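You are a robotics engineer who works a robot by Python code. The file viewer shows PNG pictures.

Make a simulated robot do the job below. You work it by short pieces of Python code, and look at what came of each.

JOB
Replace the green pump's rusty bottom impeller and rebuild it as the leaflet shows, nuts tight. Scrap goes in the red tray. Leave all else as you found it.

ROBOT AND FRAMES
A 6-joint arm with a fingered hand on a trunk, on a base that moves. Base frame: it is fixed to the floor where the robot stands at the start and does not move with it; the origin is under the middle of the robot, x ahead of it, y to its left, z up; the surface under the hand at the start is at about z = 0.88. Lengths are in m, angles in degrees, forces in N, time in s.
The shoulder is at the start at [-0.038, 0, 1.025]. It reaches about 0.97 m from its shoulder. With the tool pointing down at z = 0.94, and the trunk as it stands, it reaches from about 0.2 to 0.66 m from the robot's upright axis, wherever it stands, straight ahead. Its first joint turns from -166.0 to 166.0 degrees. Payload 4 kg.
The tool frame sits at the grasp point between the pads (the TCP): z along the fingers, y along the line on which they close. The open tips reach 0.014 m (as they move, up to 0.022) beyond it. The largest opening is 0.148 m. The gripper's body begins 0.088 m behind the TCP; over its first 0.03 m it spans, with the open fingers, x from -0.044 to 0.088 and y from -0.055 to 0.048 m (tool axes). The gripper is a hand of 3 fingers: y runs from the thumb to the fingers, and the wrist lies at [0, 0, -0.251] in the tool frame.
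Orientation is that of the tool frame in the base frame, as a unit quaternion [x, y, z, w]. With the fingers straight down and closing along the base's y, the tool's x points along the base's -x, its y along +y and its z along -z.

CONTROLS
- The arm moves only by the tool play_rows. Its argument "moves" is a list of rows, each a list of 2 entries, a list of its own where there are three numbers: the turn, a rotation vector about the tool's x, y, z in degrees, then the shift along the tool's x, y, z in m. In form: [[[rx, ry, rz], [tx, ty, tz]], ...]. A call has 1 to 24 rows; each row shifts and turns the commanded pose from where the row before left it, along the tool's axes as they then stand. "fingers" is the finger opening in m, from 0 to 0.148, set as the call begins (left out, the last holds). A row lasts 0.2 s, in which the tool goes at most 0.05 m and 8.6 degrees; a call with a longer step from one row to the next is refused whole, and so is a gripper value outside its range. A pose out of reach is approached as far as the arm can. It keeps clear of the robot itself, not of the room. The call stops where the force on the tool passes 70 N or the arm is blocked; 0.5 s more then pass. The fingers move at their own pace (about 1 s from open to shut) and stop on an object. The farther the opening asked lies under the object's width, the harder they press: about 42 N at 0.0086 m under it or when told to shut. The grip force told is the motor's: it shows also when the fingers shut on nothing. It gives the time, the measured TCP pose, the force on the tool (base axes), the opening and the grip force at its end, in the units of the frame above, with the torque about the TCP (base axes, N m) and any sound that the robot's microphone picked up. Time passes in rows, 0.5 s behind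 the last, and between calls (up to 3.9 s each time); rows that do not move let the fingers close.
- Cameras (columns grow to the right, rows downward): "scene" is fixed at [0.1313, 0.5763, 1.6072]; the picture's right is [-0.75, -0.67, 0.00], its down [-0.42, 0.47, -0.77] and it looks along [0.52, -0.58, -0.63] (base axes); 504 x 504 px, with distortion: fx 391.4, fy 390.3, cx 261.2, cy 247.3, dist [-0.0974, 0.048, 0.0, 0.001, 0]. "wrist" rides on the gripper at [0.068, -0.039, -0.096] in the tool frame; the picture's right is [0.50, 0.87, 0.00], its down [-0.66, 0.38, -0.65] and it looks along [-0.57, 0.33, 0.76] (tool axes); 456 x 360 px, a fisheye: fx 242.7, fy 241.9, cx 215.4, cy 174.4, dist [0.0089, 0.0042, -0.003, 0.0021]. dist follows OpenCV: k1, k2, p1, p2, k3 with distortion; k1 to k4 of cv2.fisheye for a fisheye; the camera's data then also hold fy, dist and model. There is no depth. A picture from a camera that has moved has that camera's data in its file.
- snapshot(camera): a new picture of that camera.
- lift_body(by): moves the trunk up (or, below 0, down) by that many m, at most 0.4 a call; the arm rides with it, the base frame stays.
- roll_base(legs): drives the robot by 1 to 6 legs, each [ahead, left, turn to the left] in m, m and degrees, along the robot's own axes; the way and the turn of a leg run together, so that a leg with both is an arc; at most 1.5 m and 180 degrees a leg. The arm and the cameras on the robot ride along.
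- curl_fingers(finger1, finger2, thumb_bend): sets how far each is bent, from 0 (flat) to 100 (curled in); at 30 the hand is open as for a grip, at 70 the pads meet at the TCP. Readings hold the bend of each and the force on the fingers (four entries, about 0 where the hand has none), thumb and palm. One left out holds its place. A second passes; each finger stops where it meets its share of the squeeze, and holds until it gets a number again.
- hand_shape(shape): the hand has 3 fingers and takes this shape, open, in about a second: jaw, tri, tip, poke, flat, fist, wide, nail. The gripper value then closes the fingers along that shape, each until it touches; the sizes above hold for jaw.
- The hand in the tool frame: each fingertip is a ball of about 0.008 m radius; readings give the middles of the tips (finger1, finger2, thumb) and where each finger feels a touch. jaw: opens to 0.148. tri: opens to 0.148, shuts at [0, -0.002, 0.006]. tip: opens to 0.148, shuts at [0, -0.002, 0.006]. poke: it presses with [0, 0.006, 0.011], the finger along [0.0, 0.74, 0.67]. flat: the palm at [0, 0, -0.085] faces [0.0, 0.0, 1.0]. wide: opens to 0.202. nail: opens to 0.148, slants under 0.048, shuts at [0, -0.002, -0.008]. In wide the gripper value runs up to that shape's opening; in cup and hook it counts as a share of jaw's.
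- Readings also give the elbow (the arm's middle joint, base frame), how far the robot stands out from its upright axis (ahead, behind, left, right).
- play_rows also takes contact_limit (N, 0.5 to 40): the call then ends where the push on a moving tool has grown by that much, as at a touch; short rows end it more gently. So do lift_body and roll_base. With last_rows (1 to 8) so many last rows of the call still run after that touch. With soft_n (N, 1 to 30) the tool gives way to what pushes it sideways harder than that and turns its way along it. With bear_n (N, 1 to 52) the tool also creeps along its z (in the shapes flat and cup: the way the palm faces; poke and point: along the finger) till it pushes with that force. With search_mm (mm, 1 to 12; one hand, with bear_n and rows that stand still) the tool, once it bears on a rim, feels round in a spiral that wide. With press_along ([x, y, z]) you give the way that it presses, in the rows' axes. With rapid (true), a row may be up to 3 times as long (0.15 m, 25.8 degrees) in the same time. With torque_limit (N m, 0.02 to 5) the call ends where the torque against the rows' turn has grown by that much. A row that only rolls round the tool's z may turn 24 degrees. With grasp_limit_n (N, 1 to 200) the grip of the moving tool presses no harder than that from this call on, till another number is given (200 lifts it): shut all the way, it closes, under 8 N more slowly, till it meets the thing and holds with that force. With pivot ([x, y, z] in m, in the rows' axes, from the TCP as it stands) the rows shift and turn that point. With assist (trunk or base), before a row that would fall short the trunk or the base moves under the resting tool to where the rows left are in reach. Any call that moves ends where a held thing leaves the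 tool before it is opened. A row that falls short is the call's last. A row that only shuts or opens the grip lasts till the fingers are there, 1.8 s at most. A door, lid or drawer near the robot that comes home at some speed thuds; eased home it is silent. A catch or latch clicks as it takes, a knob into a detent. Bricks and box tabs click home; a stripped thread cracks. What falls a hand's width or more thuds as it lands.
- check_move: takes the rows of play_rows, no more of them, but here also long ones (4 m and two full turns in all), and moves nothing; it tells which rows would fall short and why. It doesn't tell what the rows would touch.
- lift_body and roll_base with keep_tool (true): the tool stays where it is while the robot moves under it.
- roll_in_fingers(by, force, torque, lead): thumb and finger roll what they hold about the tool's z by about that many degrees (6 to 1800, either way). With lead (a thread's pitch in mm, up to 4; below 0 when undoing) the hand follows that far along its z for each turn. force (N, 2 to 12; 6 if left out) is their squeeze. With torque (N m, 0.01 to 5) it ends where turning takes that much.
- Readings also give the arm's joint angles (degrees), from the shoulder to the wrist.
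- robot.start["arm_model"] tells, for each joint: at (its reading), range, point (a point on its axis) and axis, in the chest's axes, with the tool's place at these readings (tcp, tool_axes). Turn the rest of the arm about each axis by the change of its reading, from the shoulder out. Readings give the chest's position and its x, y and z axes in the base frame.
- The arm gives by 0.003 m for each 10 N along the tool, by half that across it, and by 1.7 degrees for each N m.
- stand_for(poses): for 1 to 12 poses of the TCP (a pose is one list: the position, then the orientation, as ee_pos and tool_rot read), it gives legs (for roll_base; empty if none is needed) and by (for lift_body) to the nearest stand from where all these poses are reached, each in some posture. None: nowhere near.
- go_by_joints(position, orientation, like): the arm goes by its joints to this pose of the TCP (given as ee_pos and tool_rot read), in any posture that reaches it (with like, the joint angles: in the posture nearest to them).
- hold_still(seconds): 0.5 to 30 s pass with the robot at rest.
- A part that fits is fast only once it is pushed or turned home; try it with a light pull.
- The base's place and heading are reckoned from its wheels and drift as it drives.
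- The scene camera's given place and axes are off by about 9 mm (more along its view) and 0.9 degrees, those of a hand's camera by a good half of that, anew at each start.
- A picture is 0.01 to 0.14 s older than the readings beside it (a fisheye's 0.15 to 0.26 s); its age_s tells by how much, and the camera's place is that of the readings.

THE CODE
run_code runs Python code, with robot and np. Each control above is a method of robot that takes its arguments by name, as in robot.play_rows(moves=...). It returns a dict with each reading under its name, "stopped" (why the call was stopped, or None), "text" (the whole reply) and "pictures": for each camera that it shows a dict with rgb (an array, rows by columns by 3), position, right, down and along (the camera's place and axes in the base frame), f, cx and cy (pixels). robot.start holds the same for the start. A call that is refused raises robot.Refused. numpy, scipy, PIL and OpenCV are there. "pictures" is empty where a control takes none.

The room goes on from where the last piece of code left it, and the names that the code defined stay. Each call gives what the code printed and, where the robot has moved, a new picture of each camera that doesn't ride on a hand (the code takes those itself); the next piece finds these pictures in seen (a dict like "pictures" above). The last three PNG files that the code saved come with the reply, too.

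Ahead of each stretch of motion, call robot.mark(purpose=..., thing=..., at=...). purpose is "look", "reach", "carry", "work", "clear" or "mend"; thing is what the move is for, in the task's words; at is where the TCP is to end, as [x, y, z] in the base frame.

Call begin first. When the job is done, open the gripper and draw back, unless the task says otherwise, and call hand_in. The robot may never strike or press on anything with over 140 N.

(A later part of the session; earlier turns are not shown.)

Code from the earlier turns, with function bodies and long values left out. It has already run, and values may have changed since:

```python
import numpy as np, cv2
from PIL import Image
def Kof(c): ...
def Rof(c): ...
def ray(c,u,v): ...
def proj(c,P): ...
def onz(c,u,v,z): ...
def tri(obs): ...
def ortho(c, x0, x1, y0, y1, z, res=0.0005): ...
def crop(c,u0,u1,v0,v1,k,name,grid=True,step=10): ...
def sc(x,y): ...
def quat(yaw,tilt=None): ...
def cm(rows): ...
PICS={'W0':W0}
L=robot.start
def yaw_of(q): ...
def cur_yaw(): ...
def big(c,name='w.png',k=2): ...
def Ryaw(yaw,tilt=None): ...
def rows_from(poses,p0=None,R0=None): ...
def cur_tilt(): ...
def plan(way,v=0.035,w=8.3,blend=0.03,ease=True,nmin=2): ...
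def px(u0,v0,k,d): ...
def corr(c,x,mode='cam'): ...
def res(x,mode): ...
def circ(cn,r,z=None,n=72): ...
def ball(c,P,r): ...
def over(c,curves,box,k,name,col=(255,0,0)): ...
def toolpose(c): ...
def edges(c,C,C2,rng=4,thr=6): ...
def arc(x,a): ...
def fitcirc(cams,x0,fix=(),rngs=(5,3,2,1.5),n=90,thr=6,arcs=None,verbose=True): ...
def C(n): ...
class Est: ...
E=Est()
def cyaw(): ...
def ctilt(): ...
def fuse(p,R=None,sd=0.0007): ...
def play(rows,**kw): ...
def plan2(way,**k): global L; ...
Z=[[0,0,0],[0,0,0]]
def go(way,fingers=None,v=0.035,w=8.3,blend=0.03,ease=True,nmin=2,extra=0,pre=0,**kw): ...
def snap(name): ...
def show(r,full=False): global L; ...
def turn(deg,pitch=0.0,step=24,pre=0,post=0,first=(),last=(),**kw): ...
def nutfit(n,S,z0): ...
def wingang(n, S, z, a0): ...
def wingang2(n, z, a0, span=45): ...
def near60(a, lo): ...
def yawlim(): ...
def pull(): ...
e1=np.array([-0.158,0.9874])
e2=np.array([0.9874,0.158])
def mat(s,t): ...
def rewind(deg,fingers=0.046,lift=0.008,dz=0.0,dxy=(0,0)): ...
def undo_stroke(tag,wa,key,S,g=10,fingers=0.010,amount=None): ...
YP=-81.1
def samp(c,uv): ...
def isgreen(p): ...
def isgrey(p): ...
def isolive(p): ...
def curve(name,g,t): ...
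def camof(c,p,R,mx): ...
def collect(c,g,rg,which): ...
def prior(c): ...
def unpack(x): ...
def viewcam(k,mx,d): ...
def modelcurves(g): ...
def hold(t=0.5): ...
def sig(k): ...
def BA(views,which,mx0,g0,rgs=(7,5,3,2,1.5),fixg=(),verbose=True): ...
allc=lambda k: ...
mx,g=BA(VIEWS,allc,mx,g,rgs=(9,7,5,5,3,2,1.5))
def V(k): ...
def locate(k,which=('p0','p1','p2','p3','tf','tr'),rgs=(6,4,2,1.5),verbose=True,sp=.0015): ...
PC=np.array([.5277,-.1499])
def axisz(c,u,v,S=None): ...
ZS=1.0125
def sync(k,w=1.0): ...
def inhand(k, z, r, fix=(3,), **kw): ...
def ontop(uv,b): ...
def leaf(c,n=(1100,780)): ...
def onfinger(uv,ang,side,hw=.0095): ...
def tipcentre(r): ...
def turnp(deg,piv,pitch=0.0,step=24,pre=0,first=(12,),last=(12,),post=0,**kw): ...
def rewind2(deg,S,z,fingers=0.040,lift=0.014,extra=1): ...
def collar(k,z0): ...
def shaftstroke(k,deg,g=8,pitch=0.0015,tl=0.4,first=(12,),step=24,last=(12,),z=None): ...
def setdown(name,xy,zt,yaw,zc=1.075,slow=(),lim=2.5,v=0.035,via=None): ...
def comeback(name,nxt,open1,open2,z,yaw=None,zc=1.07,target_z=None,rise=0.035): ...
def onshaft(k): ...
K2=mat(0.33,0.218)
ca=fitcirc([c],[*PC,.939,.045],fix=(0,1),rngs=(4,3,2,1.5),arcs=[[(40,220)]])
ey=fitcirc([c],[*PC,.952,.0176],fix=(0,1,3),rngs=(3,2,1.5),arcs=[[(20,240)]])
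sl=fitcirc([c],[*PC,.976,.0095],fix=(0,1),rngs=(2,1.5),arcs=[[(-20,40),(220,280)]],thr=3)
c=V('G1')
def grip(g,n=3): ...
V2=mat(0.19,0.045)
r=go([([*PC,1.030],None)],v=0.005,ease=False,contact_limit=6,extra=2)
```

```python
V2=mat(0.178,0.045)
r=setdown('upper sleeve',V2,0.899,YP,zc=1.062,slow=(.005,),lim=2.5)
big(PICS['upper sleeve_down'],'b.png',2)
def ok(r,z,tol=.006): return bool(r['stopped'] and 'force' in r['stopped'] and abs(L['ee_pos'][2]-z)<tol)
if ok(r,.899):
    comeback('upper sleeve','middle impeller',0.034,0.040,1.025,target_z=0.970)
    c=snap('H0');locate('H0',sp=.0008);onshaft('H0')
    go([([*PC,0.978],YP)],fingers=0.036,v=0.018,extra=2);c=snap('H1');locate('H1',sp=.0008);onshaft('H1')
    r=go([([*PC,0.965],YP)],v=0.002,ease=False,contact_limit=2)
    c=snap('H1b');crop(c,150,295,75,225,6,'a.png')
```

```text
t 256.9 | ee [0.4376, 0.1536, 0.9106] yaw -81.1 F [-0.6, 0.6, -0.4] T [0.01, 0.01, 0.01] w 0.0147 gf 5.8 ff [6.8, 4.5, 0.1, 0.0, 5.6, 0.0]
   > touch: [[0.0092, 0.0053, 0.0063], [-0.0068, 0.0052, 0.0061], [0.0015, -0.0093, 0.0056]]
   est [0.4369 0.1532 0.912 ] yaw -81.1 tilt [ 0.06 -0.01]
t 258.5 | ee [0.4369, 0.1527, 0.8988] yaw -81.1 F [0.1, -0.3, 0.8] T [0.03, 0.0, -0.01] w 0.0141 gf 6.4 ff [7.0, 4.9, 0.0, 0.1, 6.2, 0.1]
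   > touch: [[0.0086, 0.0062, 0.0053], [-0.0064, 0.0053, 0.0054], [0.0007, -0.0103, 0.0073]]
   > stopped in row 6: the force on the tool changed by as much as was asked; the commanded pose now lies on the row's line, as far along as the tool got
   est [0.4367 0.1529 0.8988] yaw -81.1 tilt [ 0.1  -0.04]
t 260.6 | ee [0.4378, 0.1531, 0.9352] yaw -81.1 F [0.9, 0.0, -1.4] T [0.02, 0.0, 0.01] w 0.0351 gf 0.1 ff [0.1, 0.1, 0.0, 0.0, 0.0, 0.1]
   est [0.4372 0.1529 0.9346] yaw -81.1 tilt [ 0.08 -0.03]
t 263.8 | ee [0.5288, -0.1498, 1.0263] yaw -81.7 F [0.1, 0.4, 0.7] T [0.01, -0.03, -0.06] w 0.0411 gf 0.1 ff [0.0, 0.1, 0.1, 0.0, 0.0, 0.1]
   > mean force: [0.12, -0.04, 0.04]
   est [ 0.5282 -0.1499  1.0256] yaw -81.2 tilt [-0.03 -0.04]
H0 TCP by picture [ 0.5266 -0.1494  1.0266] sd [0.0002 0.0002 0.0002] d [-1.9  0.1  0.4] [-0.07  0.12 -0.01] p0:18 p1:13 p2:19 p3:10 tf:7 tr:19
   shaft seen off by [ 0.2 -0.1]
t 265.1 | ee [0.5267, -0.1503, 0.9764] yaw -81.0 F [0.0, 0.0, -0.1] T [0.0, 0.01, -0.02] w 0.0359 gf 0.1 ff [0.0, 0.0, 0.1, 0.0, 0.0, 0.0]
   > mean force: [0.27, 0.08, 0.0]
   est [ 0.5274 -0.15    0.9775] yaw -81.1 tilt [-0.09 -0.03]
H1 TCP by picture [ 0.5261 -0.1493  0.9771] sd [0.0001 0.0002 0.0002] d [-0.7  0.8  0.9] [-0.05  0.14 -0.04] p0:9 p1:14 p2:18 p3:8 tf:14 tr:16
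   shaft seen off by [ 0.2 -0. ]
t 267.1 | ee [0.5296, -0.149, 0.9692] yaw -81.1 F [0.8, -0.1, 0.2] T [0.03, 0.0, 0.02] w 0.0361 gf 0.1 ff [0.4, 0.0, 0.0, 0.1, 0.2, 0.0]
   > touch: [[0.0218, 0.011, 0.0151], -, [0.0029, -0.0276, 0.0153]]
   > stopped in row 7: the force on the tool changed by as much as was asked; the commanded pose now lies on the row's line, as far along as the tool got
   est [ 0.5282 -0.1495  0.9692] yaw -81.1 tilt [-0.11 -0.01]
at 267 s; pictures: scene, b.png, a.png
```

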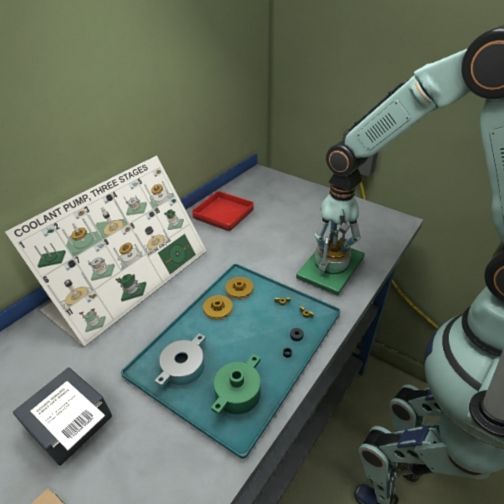

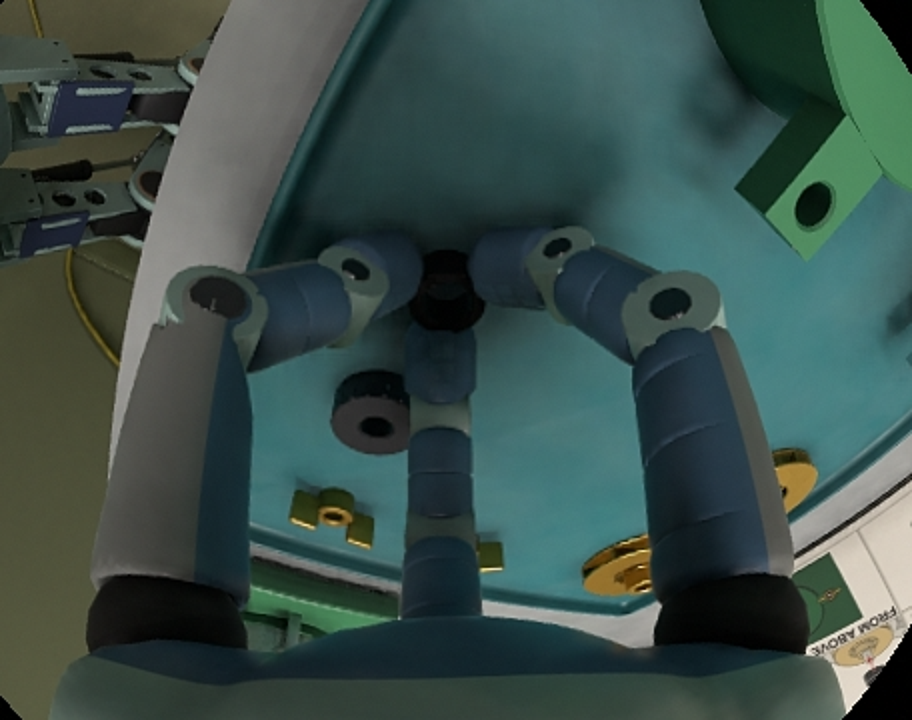

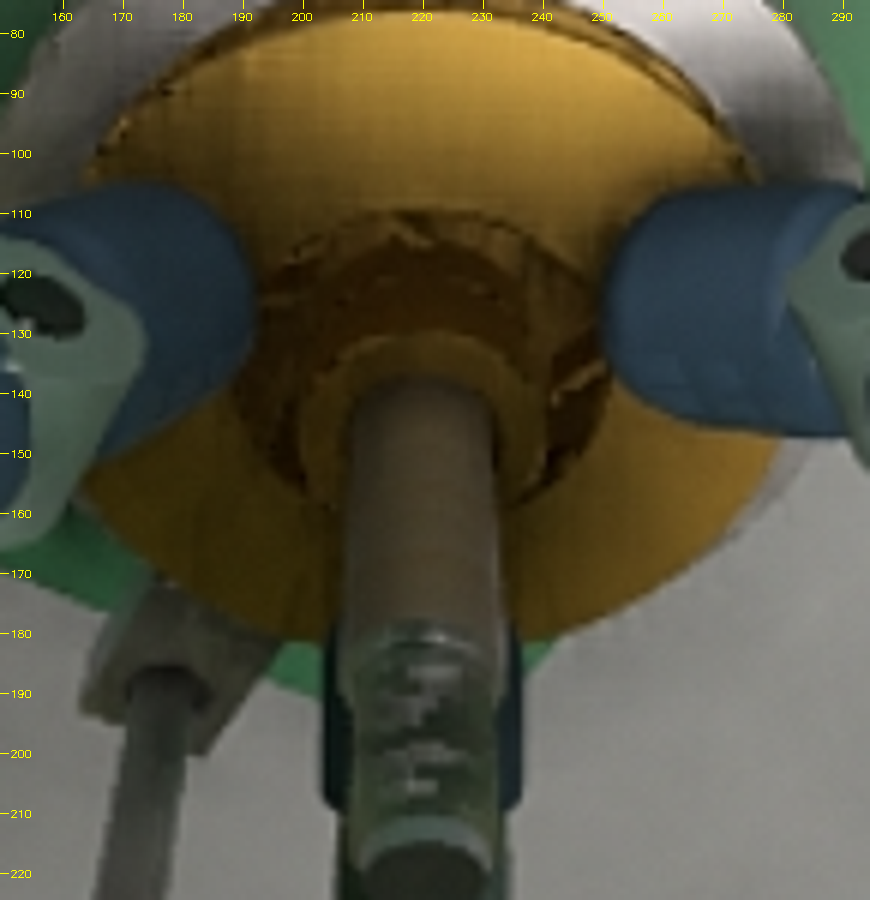

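```python
r=grip(12);snap('H2')
robot.mark(purpose='carry',thing='middle impeller',at=[*mat(0.234,0.264),0.91])
r=go([([*PC,1.036],None)],v=0.005,ease=False,contact_limit=8,extra=2);snap('H3');locate('H3',sp=.0008)
def matpoly(s0,s1,t0,t1,z): 
    P=[mat(s0,t0),mat(s1,t0),mat(s1,t1),mat(s0,t1),mat(s0,t0)];return np.concatenate([np.c_[np.linspace(a,b,60),np.full(60,z)] for a,b in zip(P[:-1],P[1:])])
cur=[circ(mat(.234,.264),.035,.884),circ(mat(.234,.264),.035,.919),circ(mat(.165,.15),.045,.884),matpoly(0,.414,0,.312,.884)]
a=over(V('upper casing_left'),cur,(0,456,0,360),3,'a.png')
crop(PICS['H3'],150,295,75,225,5,'b.png');
```

```text
t 268.2 | ee [0.5286, -0.1497, 0.9692] yaw -81.1 F [-0.1, -0.1, 1.7] T [-0.02, 0.04, -0.01] w 0.0174 gf 11.0 ff [1.0, 1.3, 0.0, 0.0, 2.6, 0.0]
   > mean force: [-0.55, -0.14, 1.33]
   > touch: [[0.0095, 0.0055, 0.0065], [-0.0081, 0.0054, 0.0057], [0.001, -0.0156, 0.0109]]
   est [ 0.5285 -0.1496  0.9693] yaw -81.1 tilt [-0.22 -0.06]
t 269.1 | ee [0.529, -0.1488, 0.9689] yaw -81.1 F [-2.4, -0.7, -0.8] T [0.01, 0.04, 0.01] w 0.0173 gf 11.3 ff [9.9, 9.7, 0.0, 0.1, 13.0, 0.0]
   > mean force: [-1.8, -0.82, 0.29]
   > touch: [[0.0088, 0.0062, 0.005], [-0.0084, 0.0051, 0.0055], [0.001, -0.0119, 0.0073]]
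   est [ 0.5286 -0.1494  0.9693] yaw -81.1 tilt [-0.29 -0.05]
   tips [[0.0133, 0.0085, 0.0058], [-0.0127, 0.0074, 0.0048], [-0.0005, -0.0164, 0.0064]] (array([ 0.0007, -0.0008]), np.float64(0.01566984170784078))
t 272.5 | ee [0.5279, -0.1491, 1.0361] yaw -81.1 F [0.3, 0.1, -2.8] T [-0.01, 0.0, 0.02] w 0.0179 gf 11.7 ff [10.9, 9.2, 0.0, 0.0, 9.5, 0.0]
   > mean force: [0.03, -0.41, -2.02]
   > touch: [[0.0099, 0.0052, 0.0056], [-0.0069, 0.006, 0.005], [0.0031, -0.0109, 0.0057]]
   est [ 0.5277 -0.1497  1.0363] yaw -81.1 tilt [ 0.1  -0.01]
H3 TCP by picture [ 0.5268 -0.1487  1.0365] sd [0.0002 0.0002 0.0003] d [-1.   0.3  0.4] [-0.11  0.12 -0.03] p0:13 p1:13 p2:24 p3:6 tf:13 tr:16
at 273 s; pictures: scene, a.png, b.png
```

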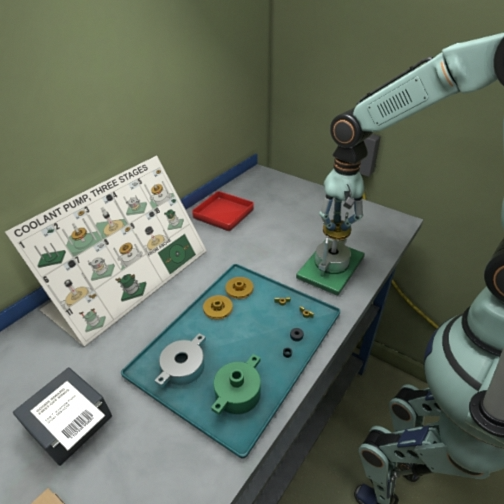

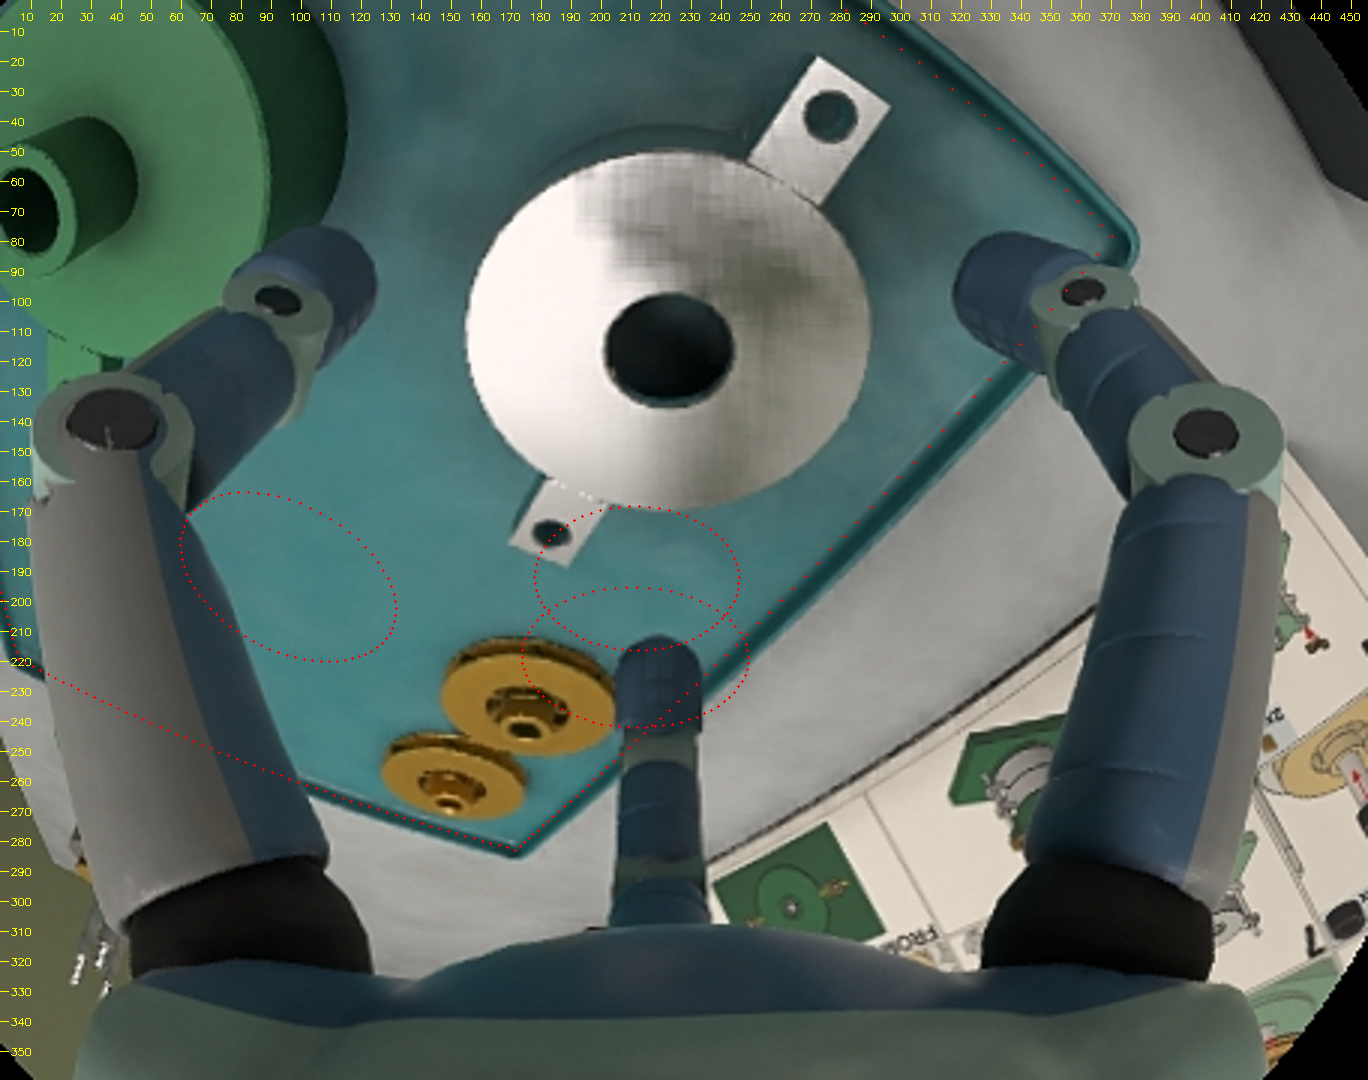

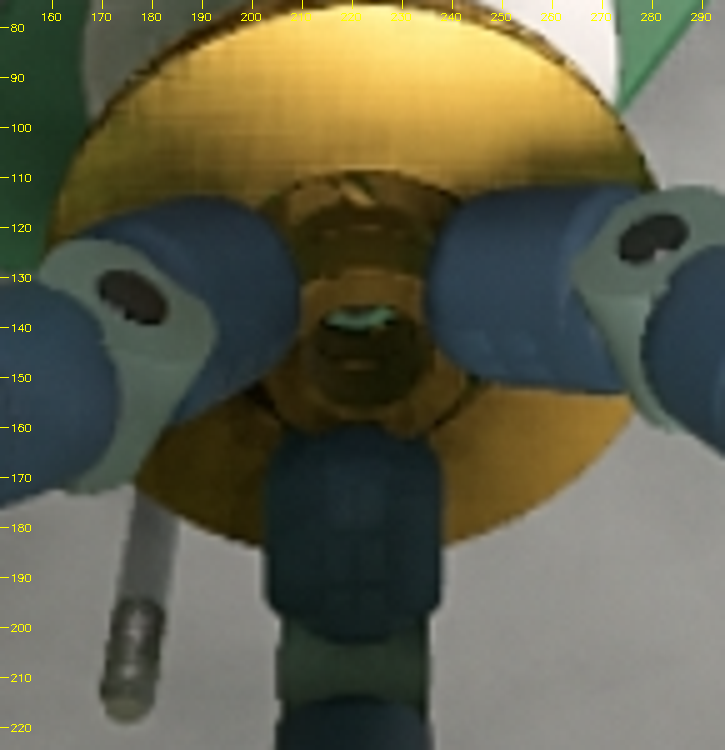

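```python
I2=mat(0.235,0.268);print(I2)
r=setdown('middle impeller',I2,0.9095,YP,slow=(.005,),lim=3)
big(PICS['middle impeller_down'],'b.png',2)
if ok(r,.9095):
    comeback('middle impeller','lower casing',0.040,0.110,1.01,target_z=0.935)
    c=snap('J0');locate('J0',sp=.0008);onshaft('J0');big(c,'a.png',3)
```

```text
[0.6475 0.2444]
t 274.6 | ee [0.5713, -0.0084, 1.0787] yaw -81.1 F [0.5, 0.8, 0.9] T [-0.03, 0.04, -0.01] w 0.0037 gf 0.0 ff [0.1, 0.1, 0.1, 0.1, 0.0, 0.0]
   > heard: thud
   > stopped in row 9: the held thing left the tool; the commanded pose is now the measured one
   est [ 0.571  -0.0084  1.0774] yaw -81.1 tilt [0.03 0.04]
Traceback (most recent call last):
  File "code60", line 4, in <module>
    big(PICS['middle impeller_down'],'b.png',2)
        ~~~~^^^^^^^^^^^^^^^^^^^^^^^^
KeyError: 'middle impeller_down'
at 275 s; pictures: scene
```

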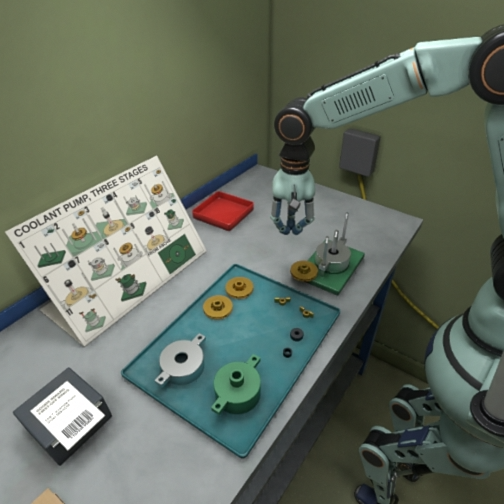

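```python
robot.mark(purpose='mend',thing='middle impeller',at=[0.57,-0.07,0.95])
hold();c=snap('X0');big(c,'a.png',3);crop(seen['scene'],270,370,200,310,9,'b.png');
```

```text
t 275.1 | ee [0.571, -0.0086, 1.0772] yaw -81.1 F [0.2, 0.7, 0.7] T [0.03, -0.02, 0.0] w 0.0002 gf 12.1 ff [0.1, 0.1, 0.1, 0.1, 0.0, 0.1]
   > mean force: [0.19, 0.01, -0.15]
at 275 s; pictures: scene, a.png, b.png
```

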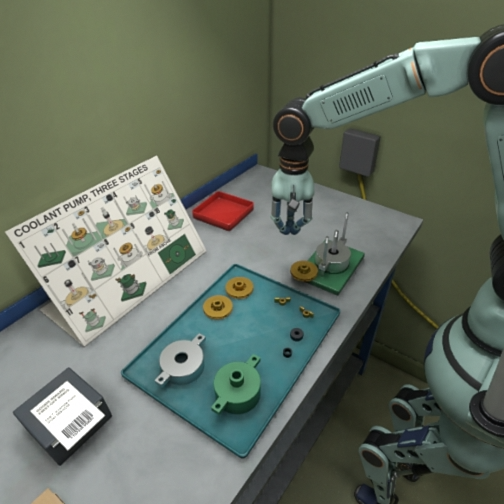

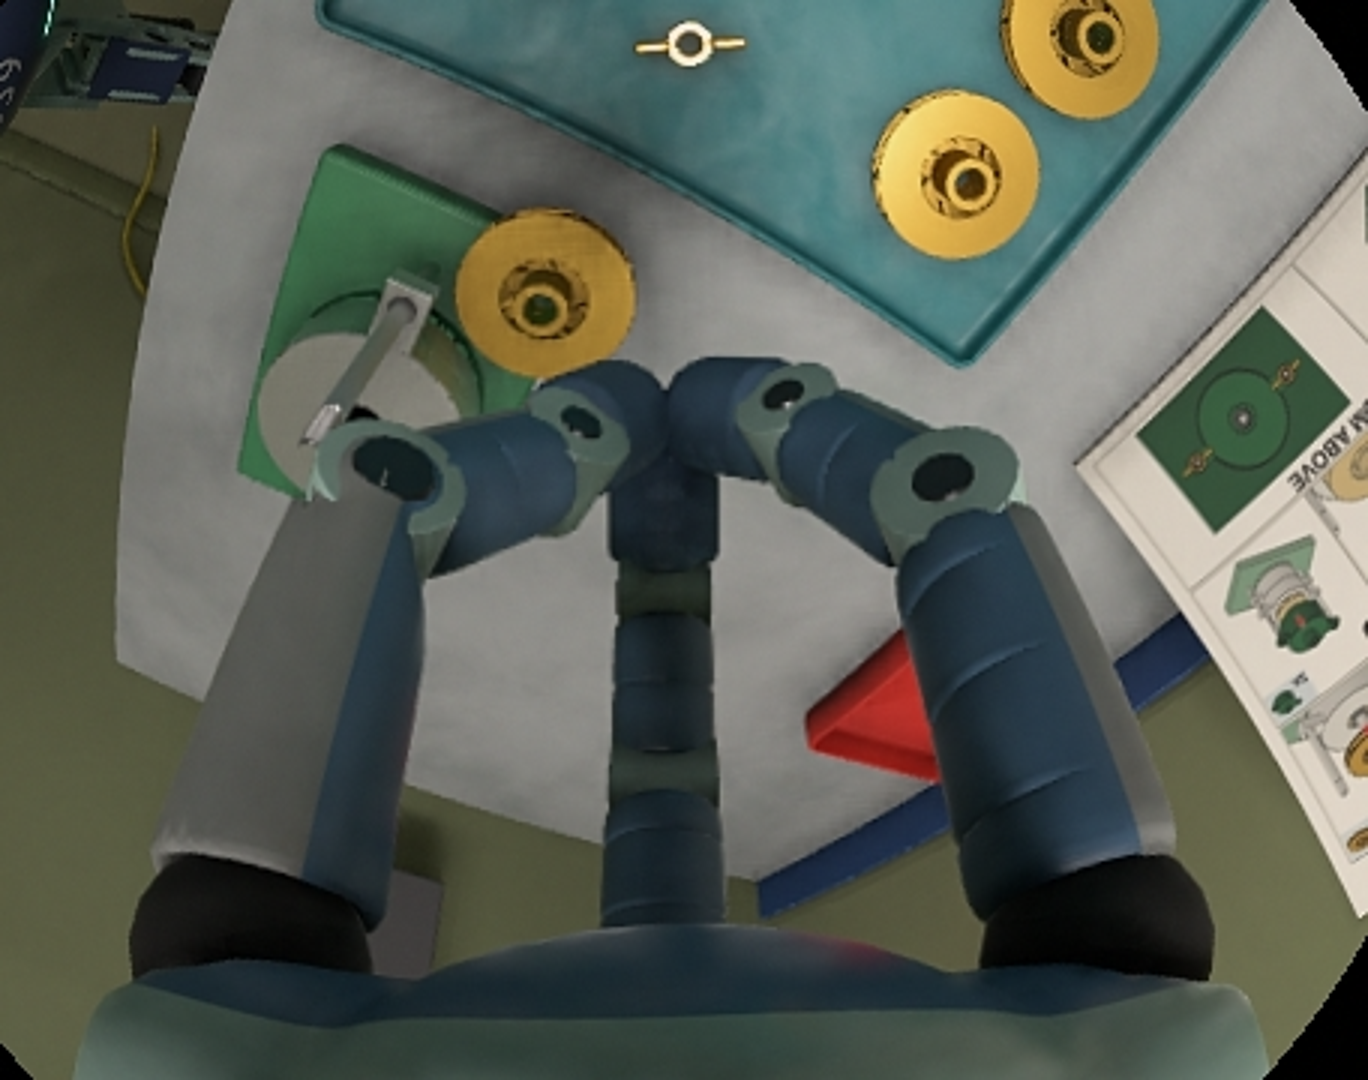

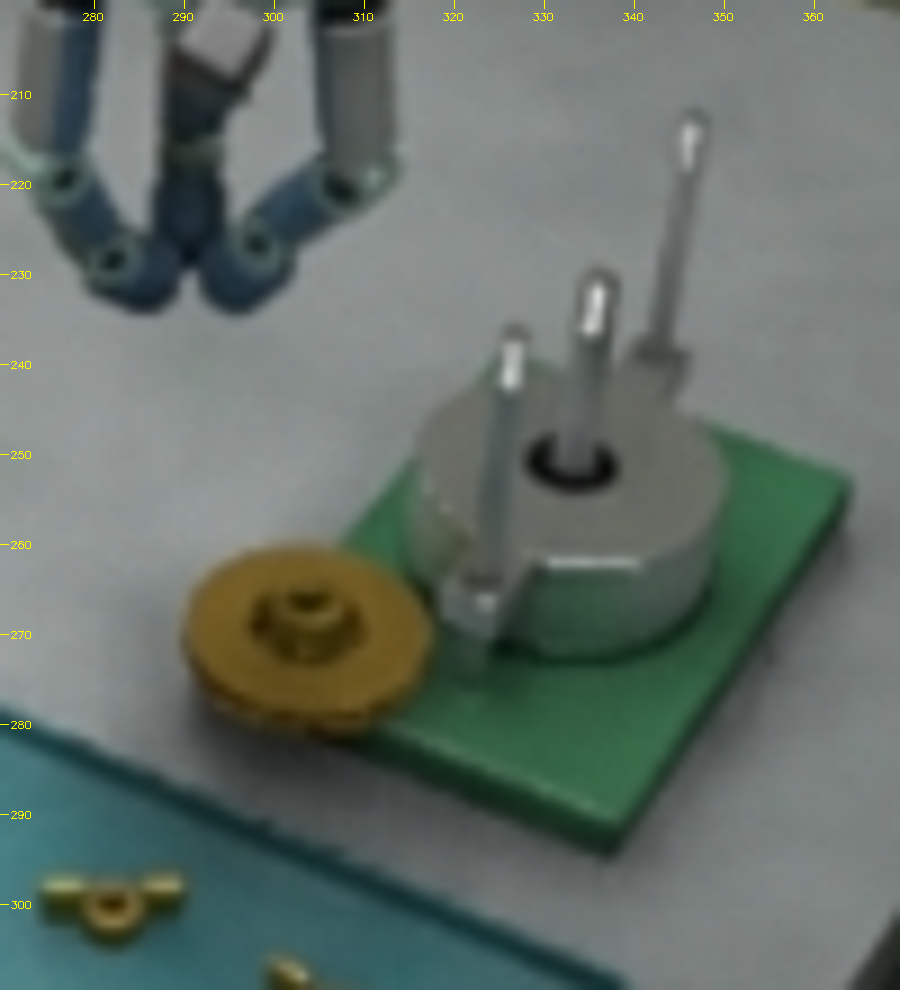

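```python
locate('X0',sp=.0008);c=V('X0')
P=onz(c,181.5,98,0.912);print(P)
xi=fitcirc([c],[*P[:2],.912,.035],fix=(2,3),rngs=(4,3,2,1.5));xi2=fitcirc([c],xi,fix=(3,),rngs=(2,1.5))
xb=fitcirc([c],[*xi[:2],.922,.0066],fix=(2,3),rngs=(2,1.5))
SBp=np.array([g['bx'],g['by']]);print('to stud',np.linalg.norm(xi[:2]-SBp),np.degrees(np.arctan2(*(SBp-xi[:2])[::-1])),'in plate axes',(xi[:2]-PC)@e2,(xi[:2]-PC)@e1)
over(c,[circ(xi,.035),circ(xb,.0066),circ(xi,.035,.902),circ(xi,.0107,.922)]+[curve('p%d'%k,g,np.linspace(-1,1,60)) for k in range(4)],(110,230,45,150),9,'a.png')
Image.fromarray(np.hstack([crop(PICS[n],155,290,60,195,4,None) for n in('E2','top impeller_over','H2','H3')])).save('b.png')
```

```text
X0 TCP by picture [ 0.5717 -0.0094  1.078 ] sd [0.0004 0.0006 0.0006] d [-0.1 -0.8  0.5] [-0.03  0.06  0.01] p2:29 p3:9 tf:16 tr:14
[ 0.5617 -0.0666  0.912 ]
circle [ 0.5619 -0.0686  0.912   0.035 ] n 81 med res 0.45
circle [ 0.5617 -0.0674  0.9156  0.035 ] n 77 med res 0.19
circle [ 0.5622 -0.0688  0.922   0.0066] n 90 med res 0.24
to stud 0.0480970045700702 -155.36091060794985 in plate axes 0.04659938113442092 0.0748297060050433
at 275 s; pictures: a.png
```

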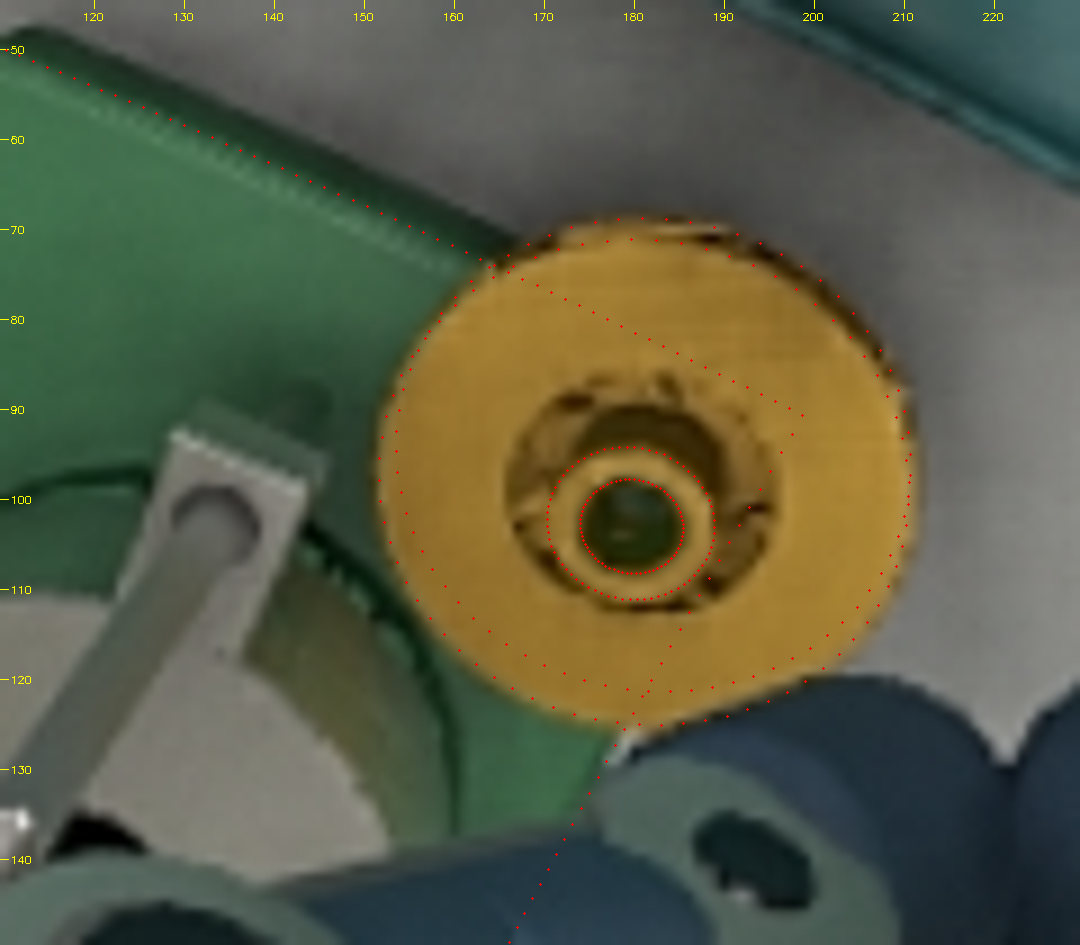

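```python
XI=np.array([0.5618,-0.068]);sync('X0')
robot.mark(purpose='mend',thing='middle impeller',at=[*XI,0.93])
r=show(robot.hand_shape(shape='nail'));print(r['fingertips'],r['bend'])
aw=np.radians(25);TL=7*np.array([-np.sin(aw),np.cos(aw),0])   # top of the hand leans toward 25 deg
zup=-Ryaw(-105,TL).apply([0,0,1]);print(zup)
r=go([([*(XI+[0.02,0.02]),1.03],-100,TL*.7),(np.r_[XI,0.93]+zup*0.05,-105,TL)],fingers=0.036,v=0.025,blend=0.04,extra=2)
print(r['fingertips'],r['bend'])
c=snap('X1');big(c,'a.png',3);crop(seen['scene'],255,375,170,300,8,'b.png');
```

```text
t 276.0 | ee [0.5709, -0.0087, 1.0772] yaw -81.1 F [-0.5, -0.1, 0.6] T [0.01, 0.02, 0.0] w 0.1361 gf 0.2 ff [0.0, 0.1, 0.0, 0.0, 0.1, 0.0]
[[0.0656, 0.0384, 0.0087], [-0.0636, 0.0377, 0.0093], [0.0001, -0.0799, 0.0075]] [33.0, 34.0, 33.0]
[0.1105 0.0515 0.9925]
t 278.2 | ee [0.5679, -0.0644, 0.9787] yaw -104.6 F [-0.1, -0.1, 0.7] T [0.01, -0.01, -0.02] w 0.0442 gf 0.0 ff [0.1, 0.0, 0.0, 0.1, 0.0, 0.0]
   > mean force: [0.06, 0.25, -0.28]
   est [ 0.5676 -0.065   0.9792] yaw -104.7 tilt [-2.94  6.37]
[[0.022, 0.0127, -0.0083], [-0.0228, 0.0136, -0.0075], [0.0004, -0.0277, -0.0068]] [65.0, 65.0, 51.0]
at 278 s; pictures: scene, a.png, b.png
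```

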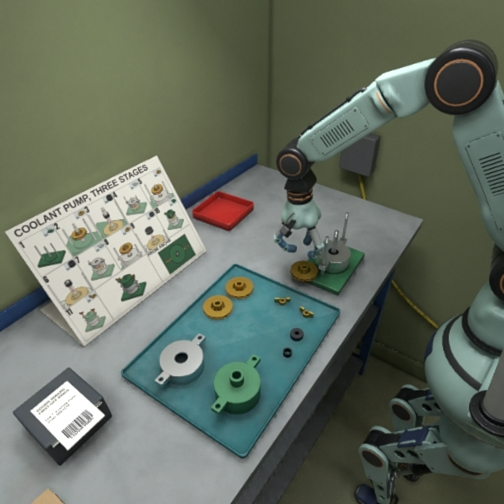

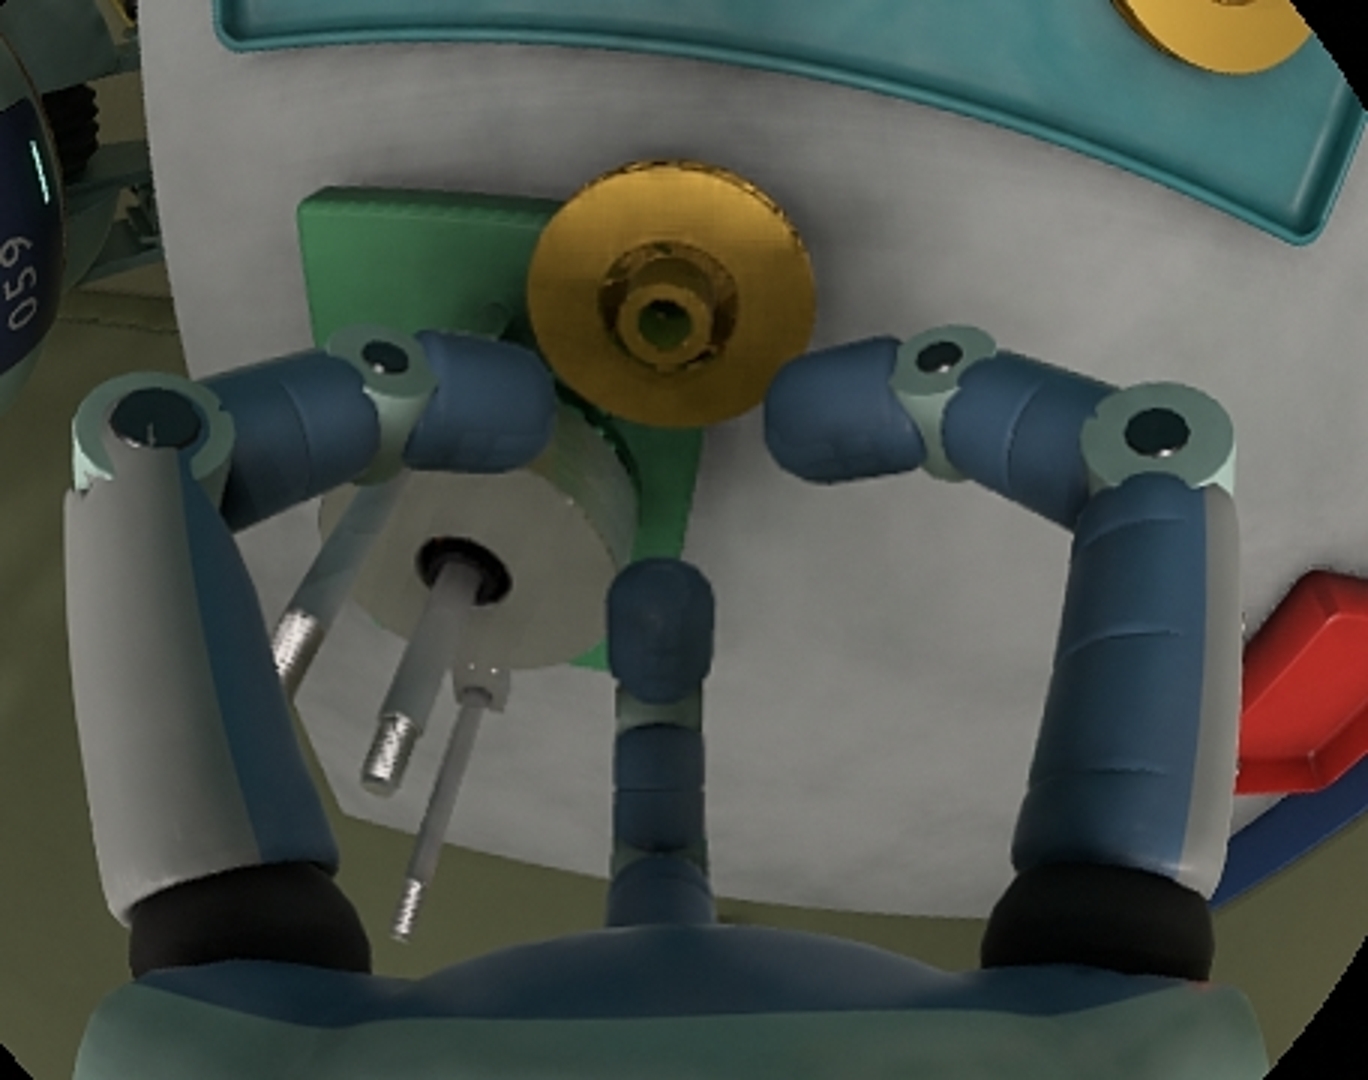

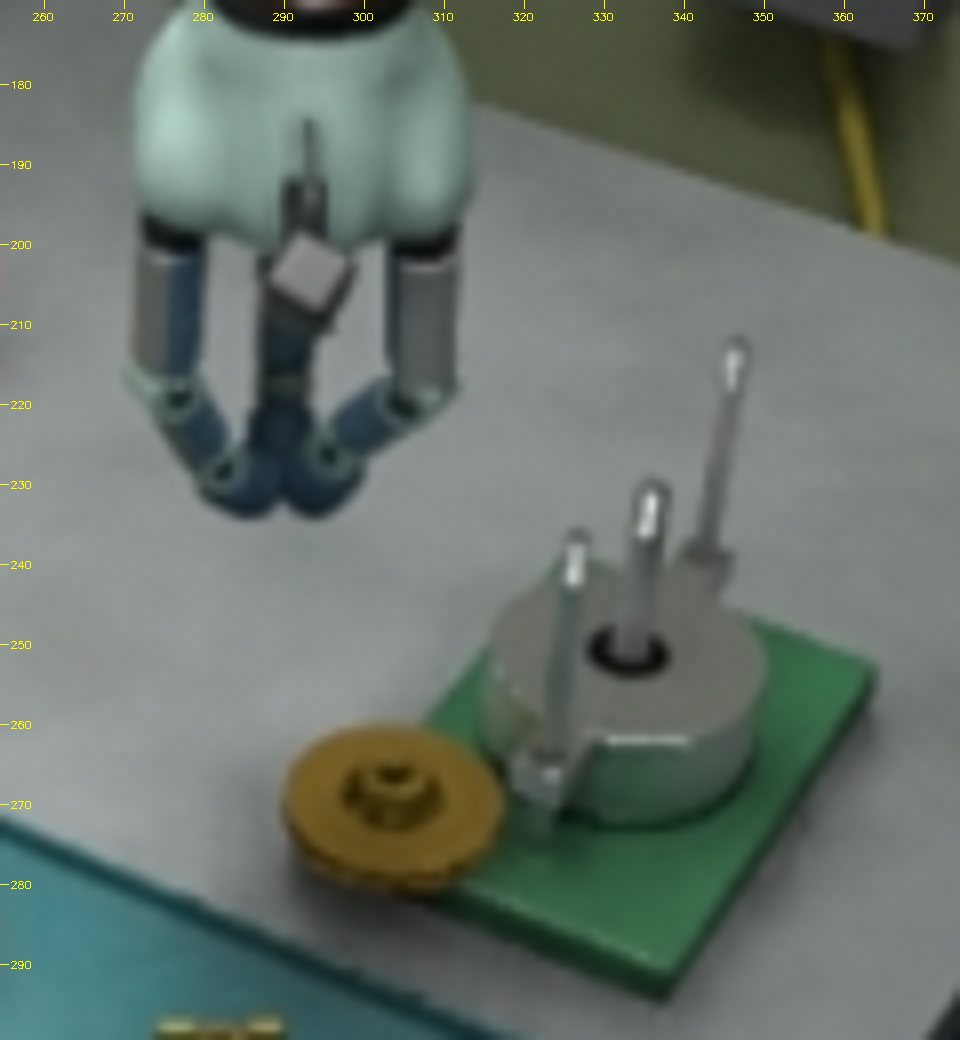

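```python
locate('X1',sp=.0008);c=V('X1');sync('X1')
xi=fitcirc([V('X0'),c],[*XI,.9145,.035],fix=(3,),rngs=(4,3,2,1.5));xb=fitcirc([V('X0'),c],[*xi[:2],xi[2]+.01,.0066],fix=(3,),rngs=(2,1.5))
XI=(xi[:2]+xb[:2])/2;ZX=xi[2]
TL=5*np.array([-np.sin(aw),np.cos(aw),0]);zup=-Ryaw(-98,TL).apply([0,0,1])
T0=np.r_[XI,ZX]
r=go([(T0+zup*0.035,-98,TL)],v=0.015)
r=go([(T0-zup*0.004,-98,TL)],v=0.004,ease=False,contact_limit=2);print(r['fingertips'])
c=snap('X2');big(c,'a.png',3)
```

```text
X1 TCP by picture [ 0.5674 -0.0648  0.9788] sd [0.0004 0.0008 0.0006] d [-0.6 -0.  -0. ] [ 0.01  0.08 -0.01] p2:8 tf:8 tr:23
circle [ 0.5619 -0.0677  0.9148  0.035 ] n 157 med res 0.23
circle [ 0.5622 -0.0689  0.9215  0.0066] n 180 med res 0.25
t 279.4 | ee [0.5644, -0.0645, 0.9491] yaw -97.9 F [0.3, -0.9, -1.1] T [0.02, 0.02, -0.01] w 0.0363 gf 0.1 ff [0.0, 0.0, 0.0, 0.0, 0.1, 0.0]
   est [ 0.5647 -0.0663  0.9495] yaw -97.9 tilt [-2.06  4.54]
t 282.2 | ee [0.5624, -0.0685, 0.9144] yaw -97.9 F [1.1, -0.6, 0.0] T [0.01, 0.01, -0.02] w 0.0363 gf 0.0 ff [0.0, 0.1, 0.1, 0.0, 0.0, 0.0]
   > stopped in row 10: the force on the tool changed by as much as was asked; the commanded pose now lies on the row's line, as far along as the tool got
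   est [ 0.5621 -0.0683  0.9144] yaw -97.9 tilt [-2.05  4.55]
[[0.0228, 0.0123, -0.0089], [-0.0213, 0.0131, -0.0082], [-0.0001, -0.0253, -0.0076]]
at 282 s; pictures: scene, a.png
```

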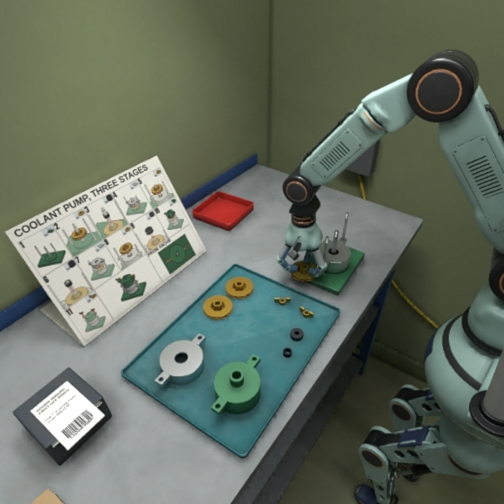

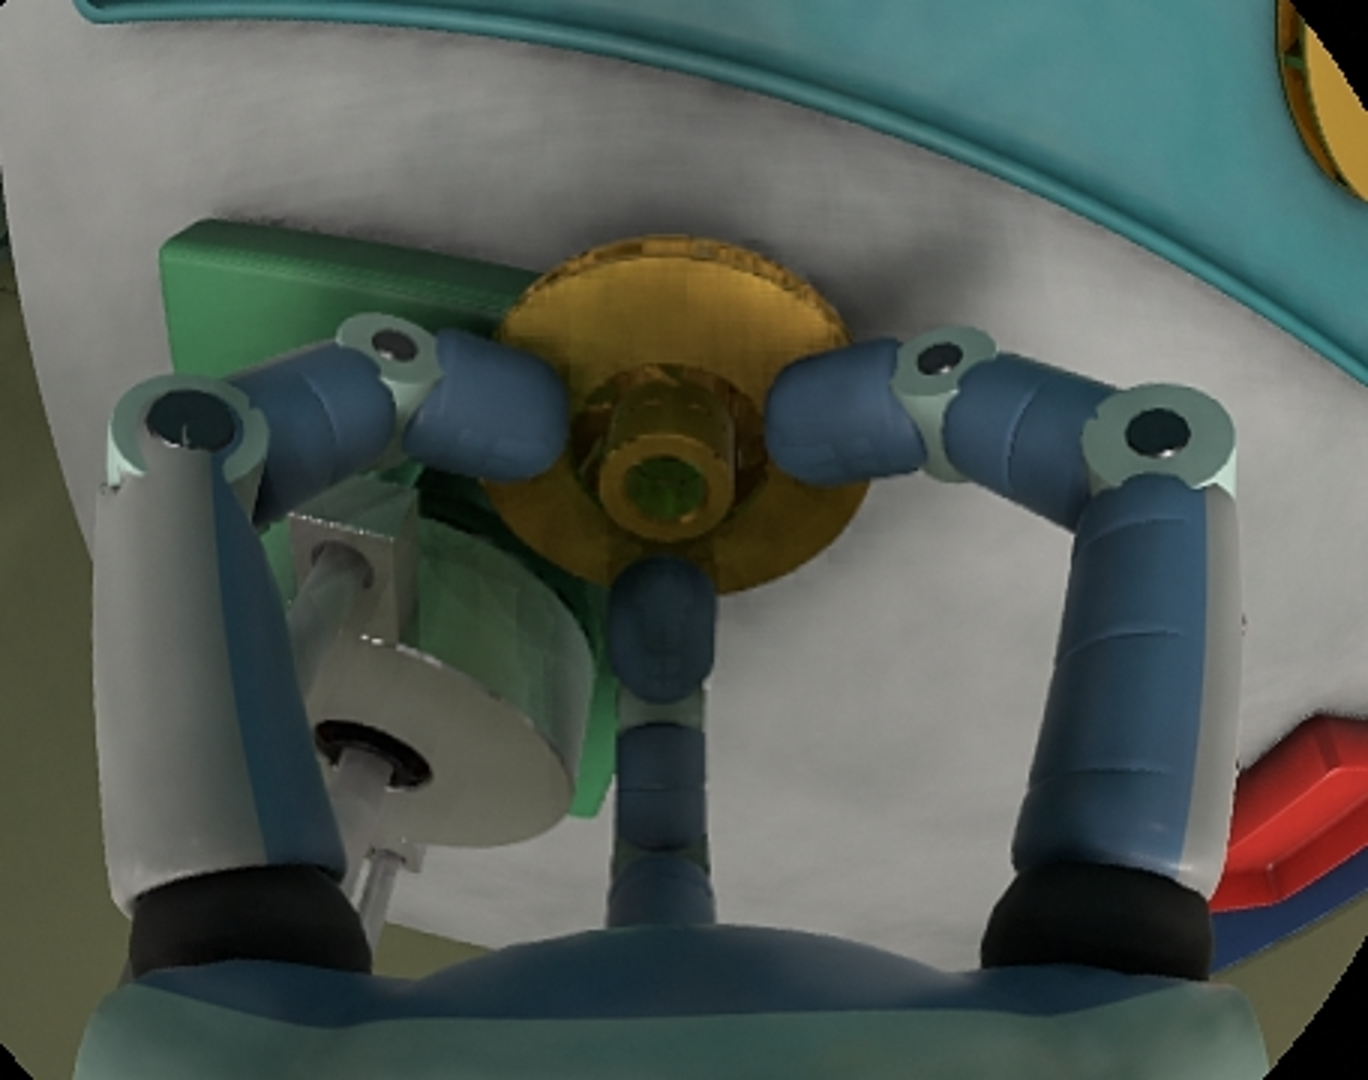

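```python
r=play([Z]*8,fingers=0.0,grasp_limit_n=10,bear_n=2.5);print(r['fingertips'],r['bend'])
c=snap('X3');crop(c,140,305,65,230,6,'a.png');
```

```text
t 285.5 | ee [0.5615, -0.0691, 0.9126] yaw -97.9 F [-0.5, 0.6, 2.7] T [0.07, -0.03, 0.02] w 0.0183 gf 10.1 ff [10.0, 8.1, 0.0, 0.0, 7.4, 0.1]
   > mean force: [-0.04, -0.11, 2.37]
   > touch: [[0.0096, 0.0059, -0.0044], [-0.0081, 0.0048, -0.0085], [0.0009, -0.0119, -0.0084]]
   est [ 0.562  -0.0685  0.9118] yaw -97.9 tilt [-1.99  4.57]
[[0.0139, 0.0077, -0.0087], [-0.0136, 0.0067, -0.0091], [0.0, -0.0185, -0.0093]] [71.0, 72.0, 58.0]
at 286 s; pictures: scene, a.png
```

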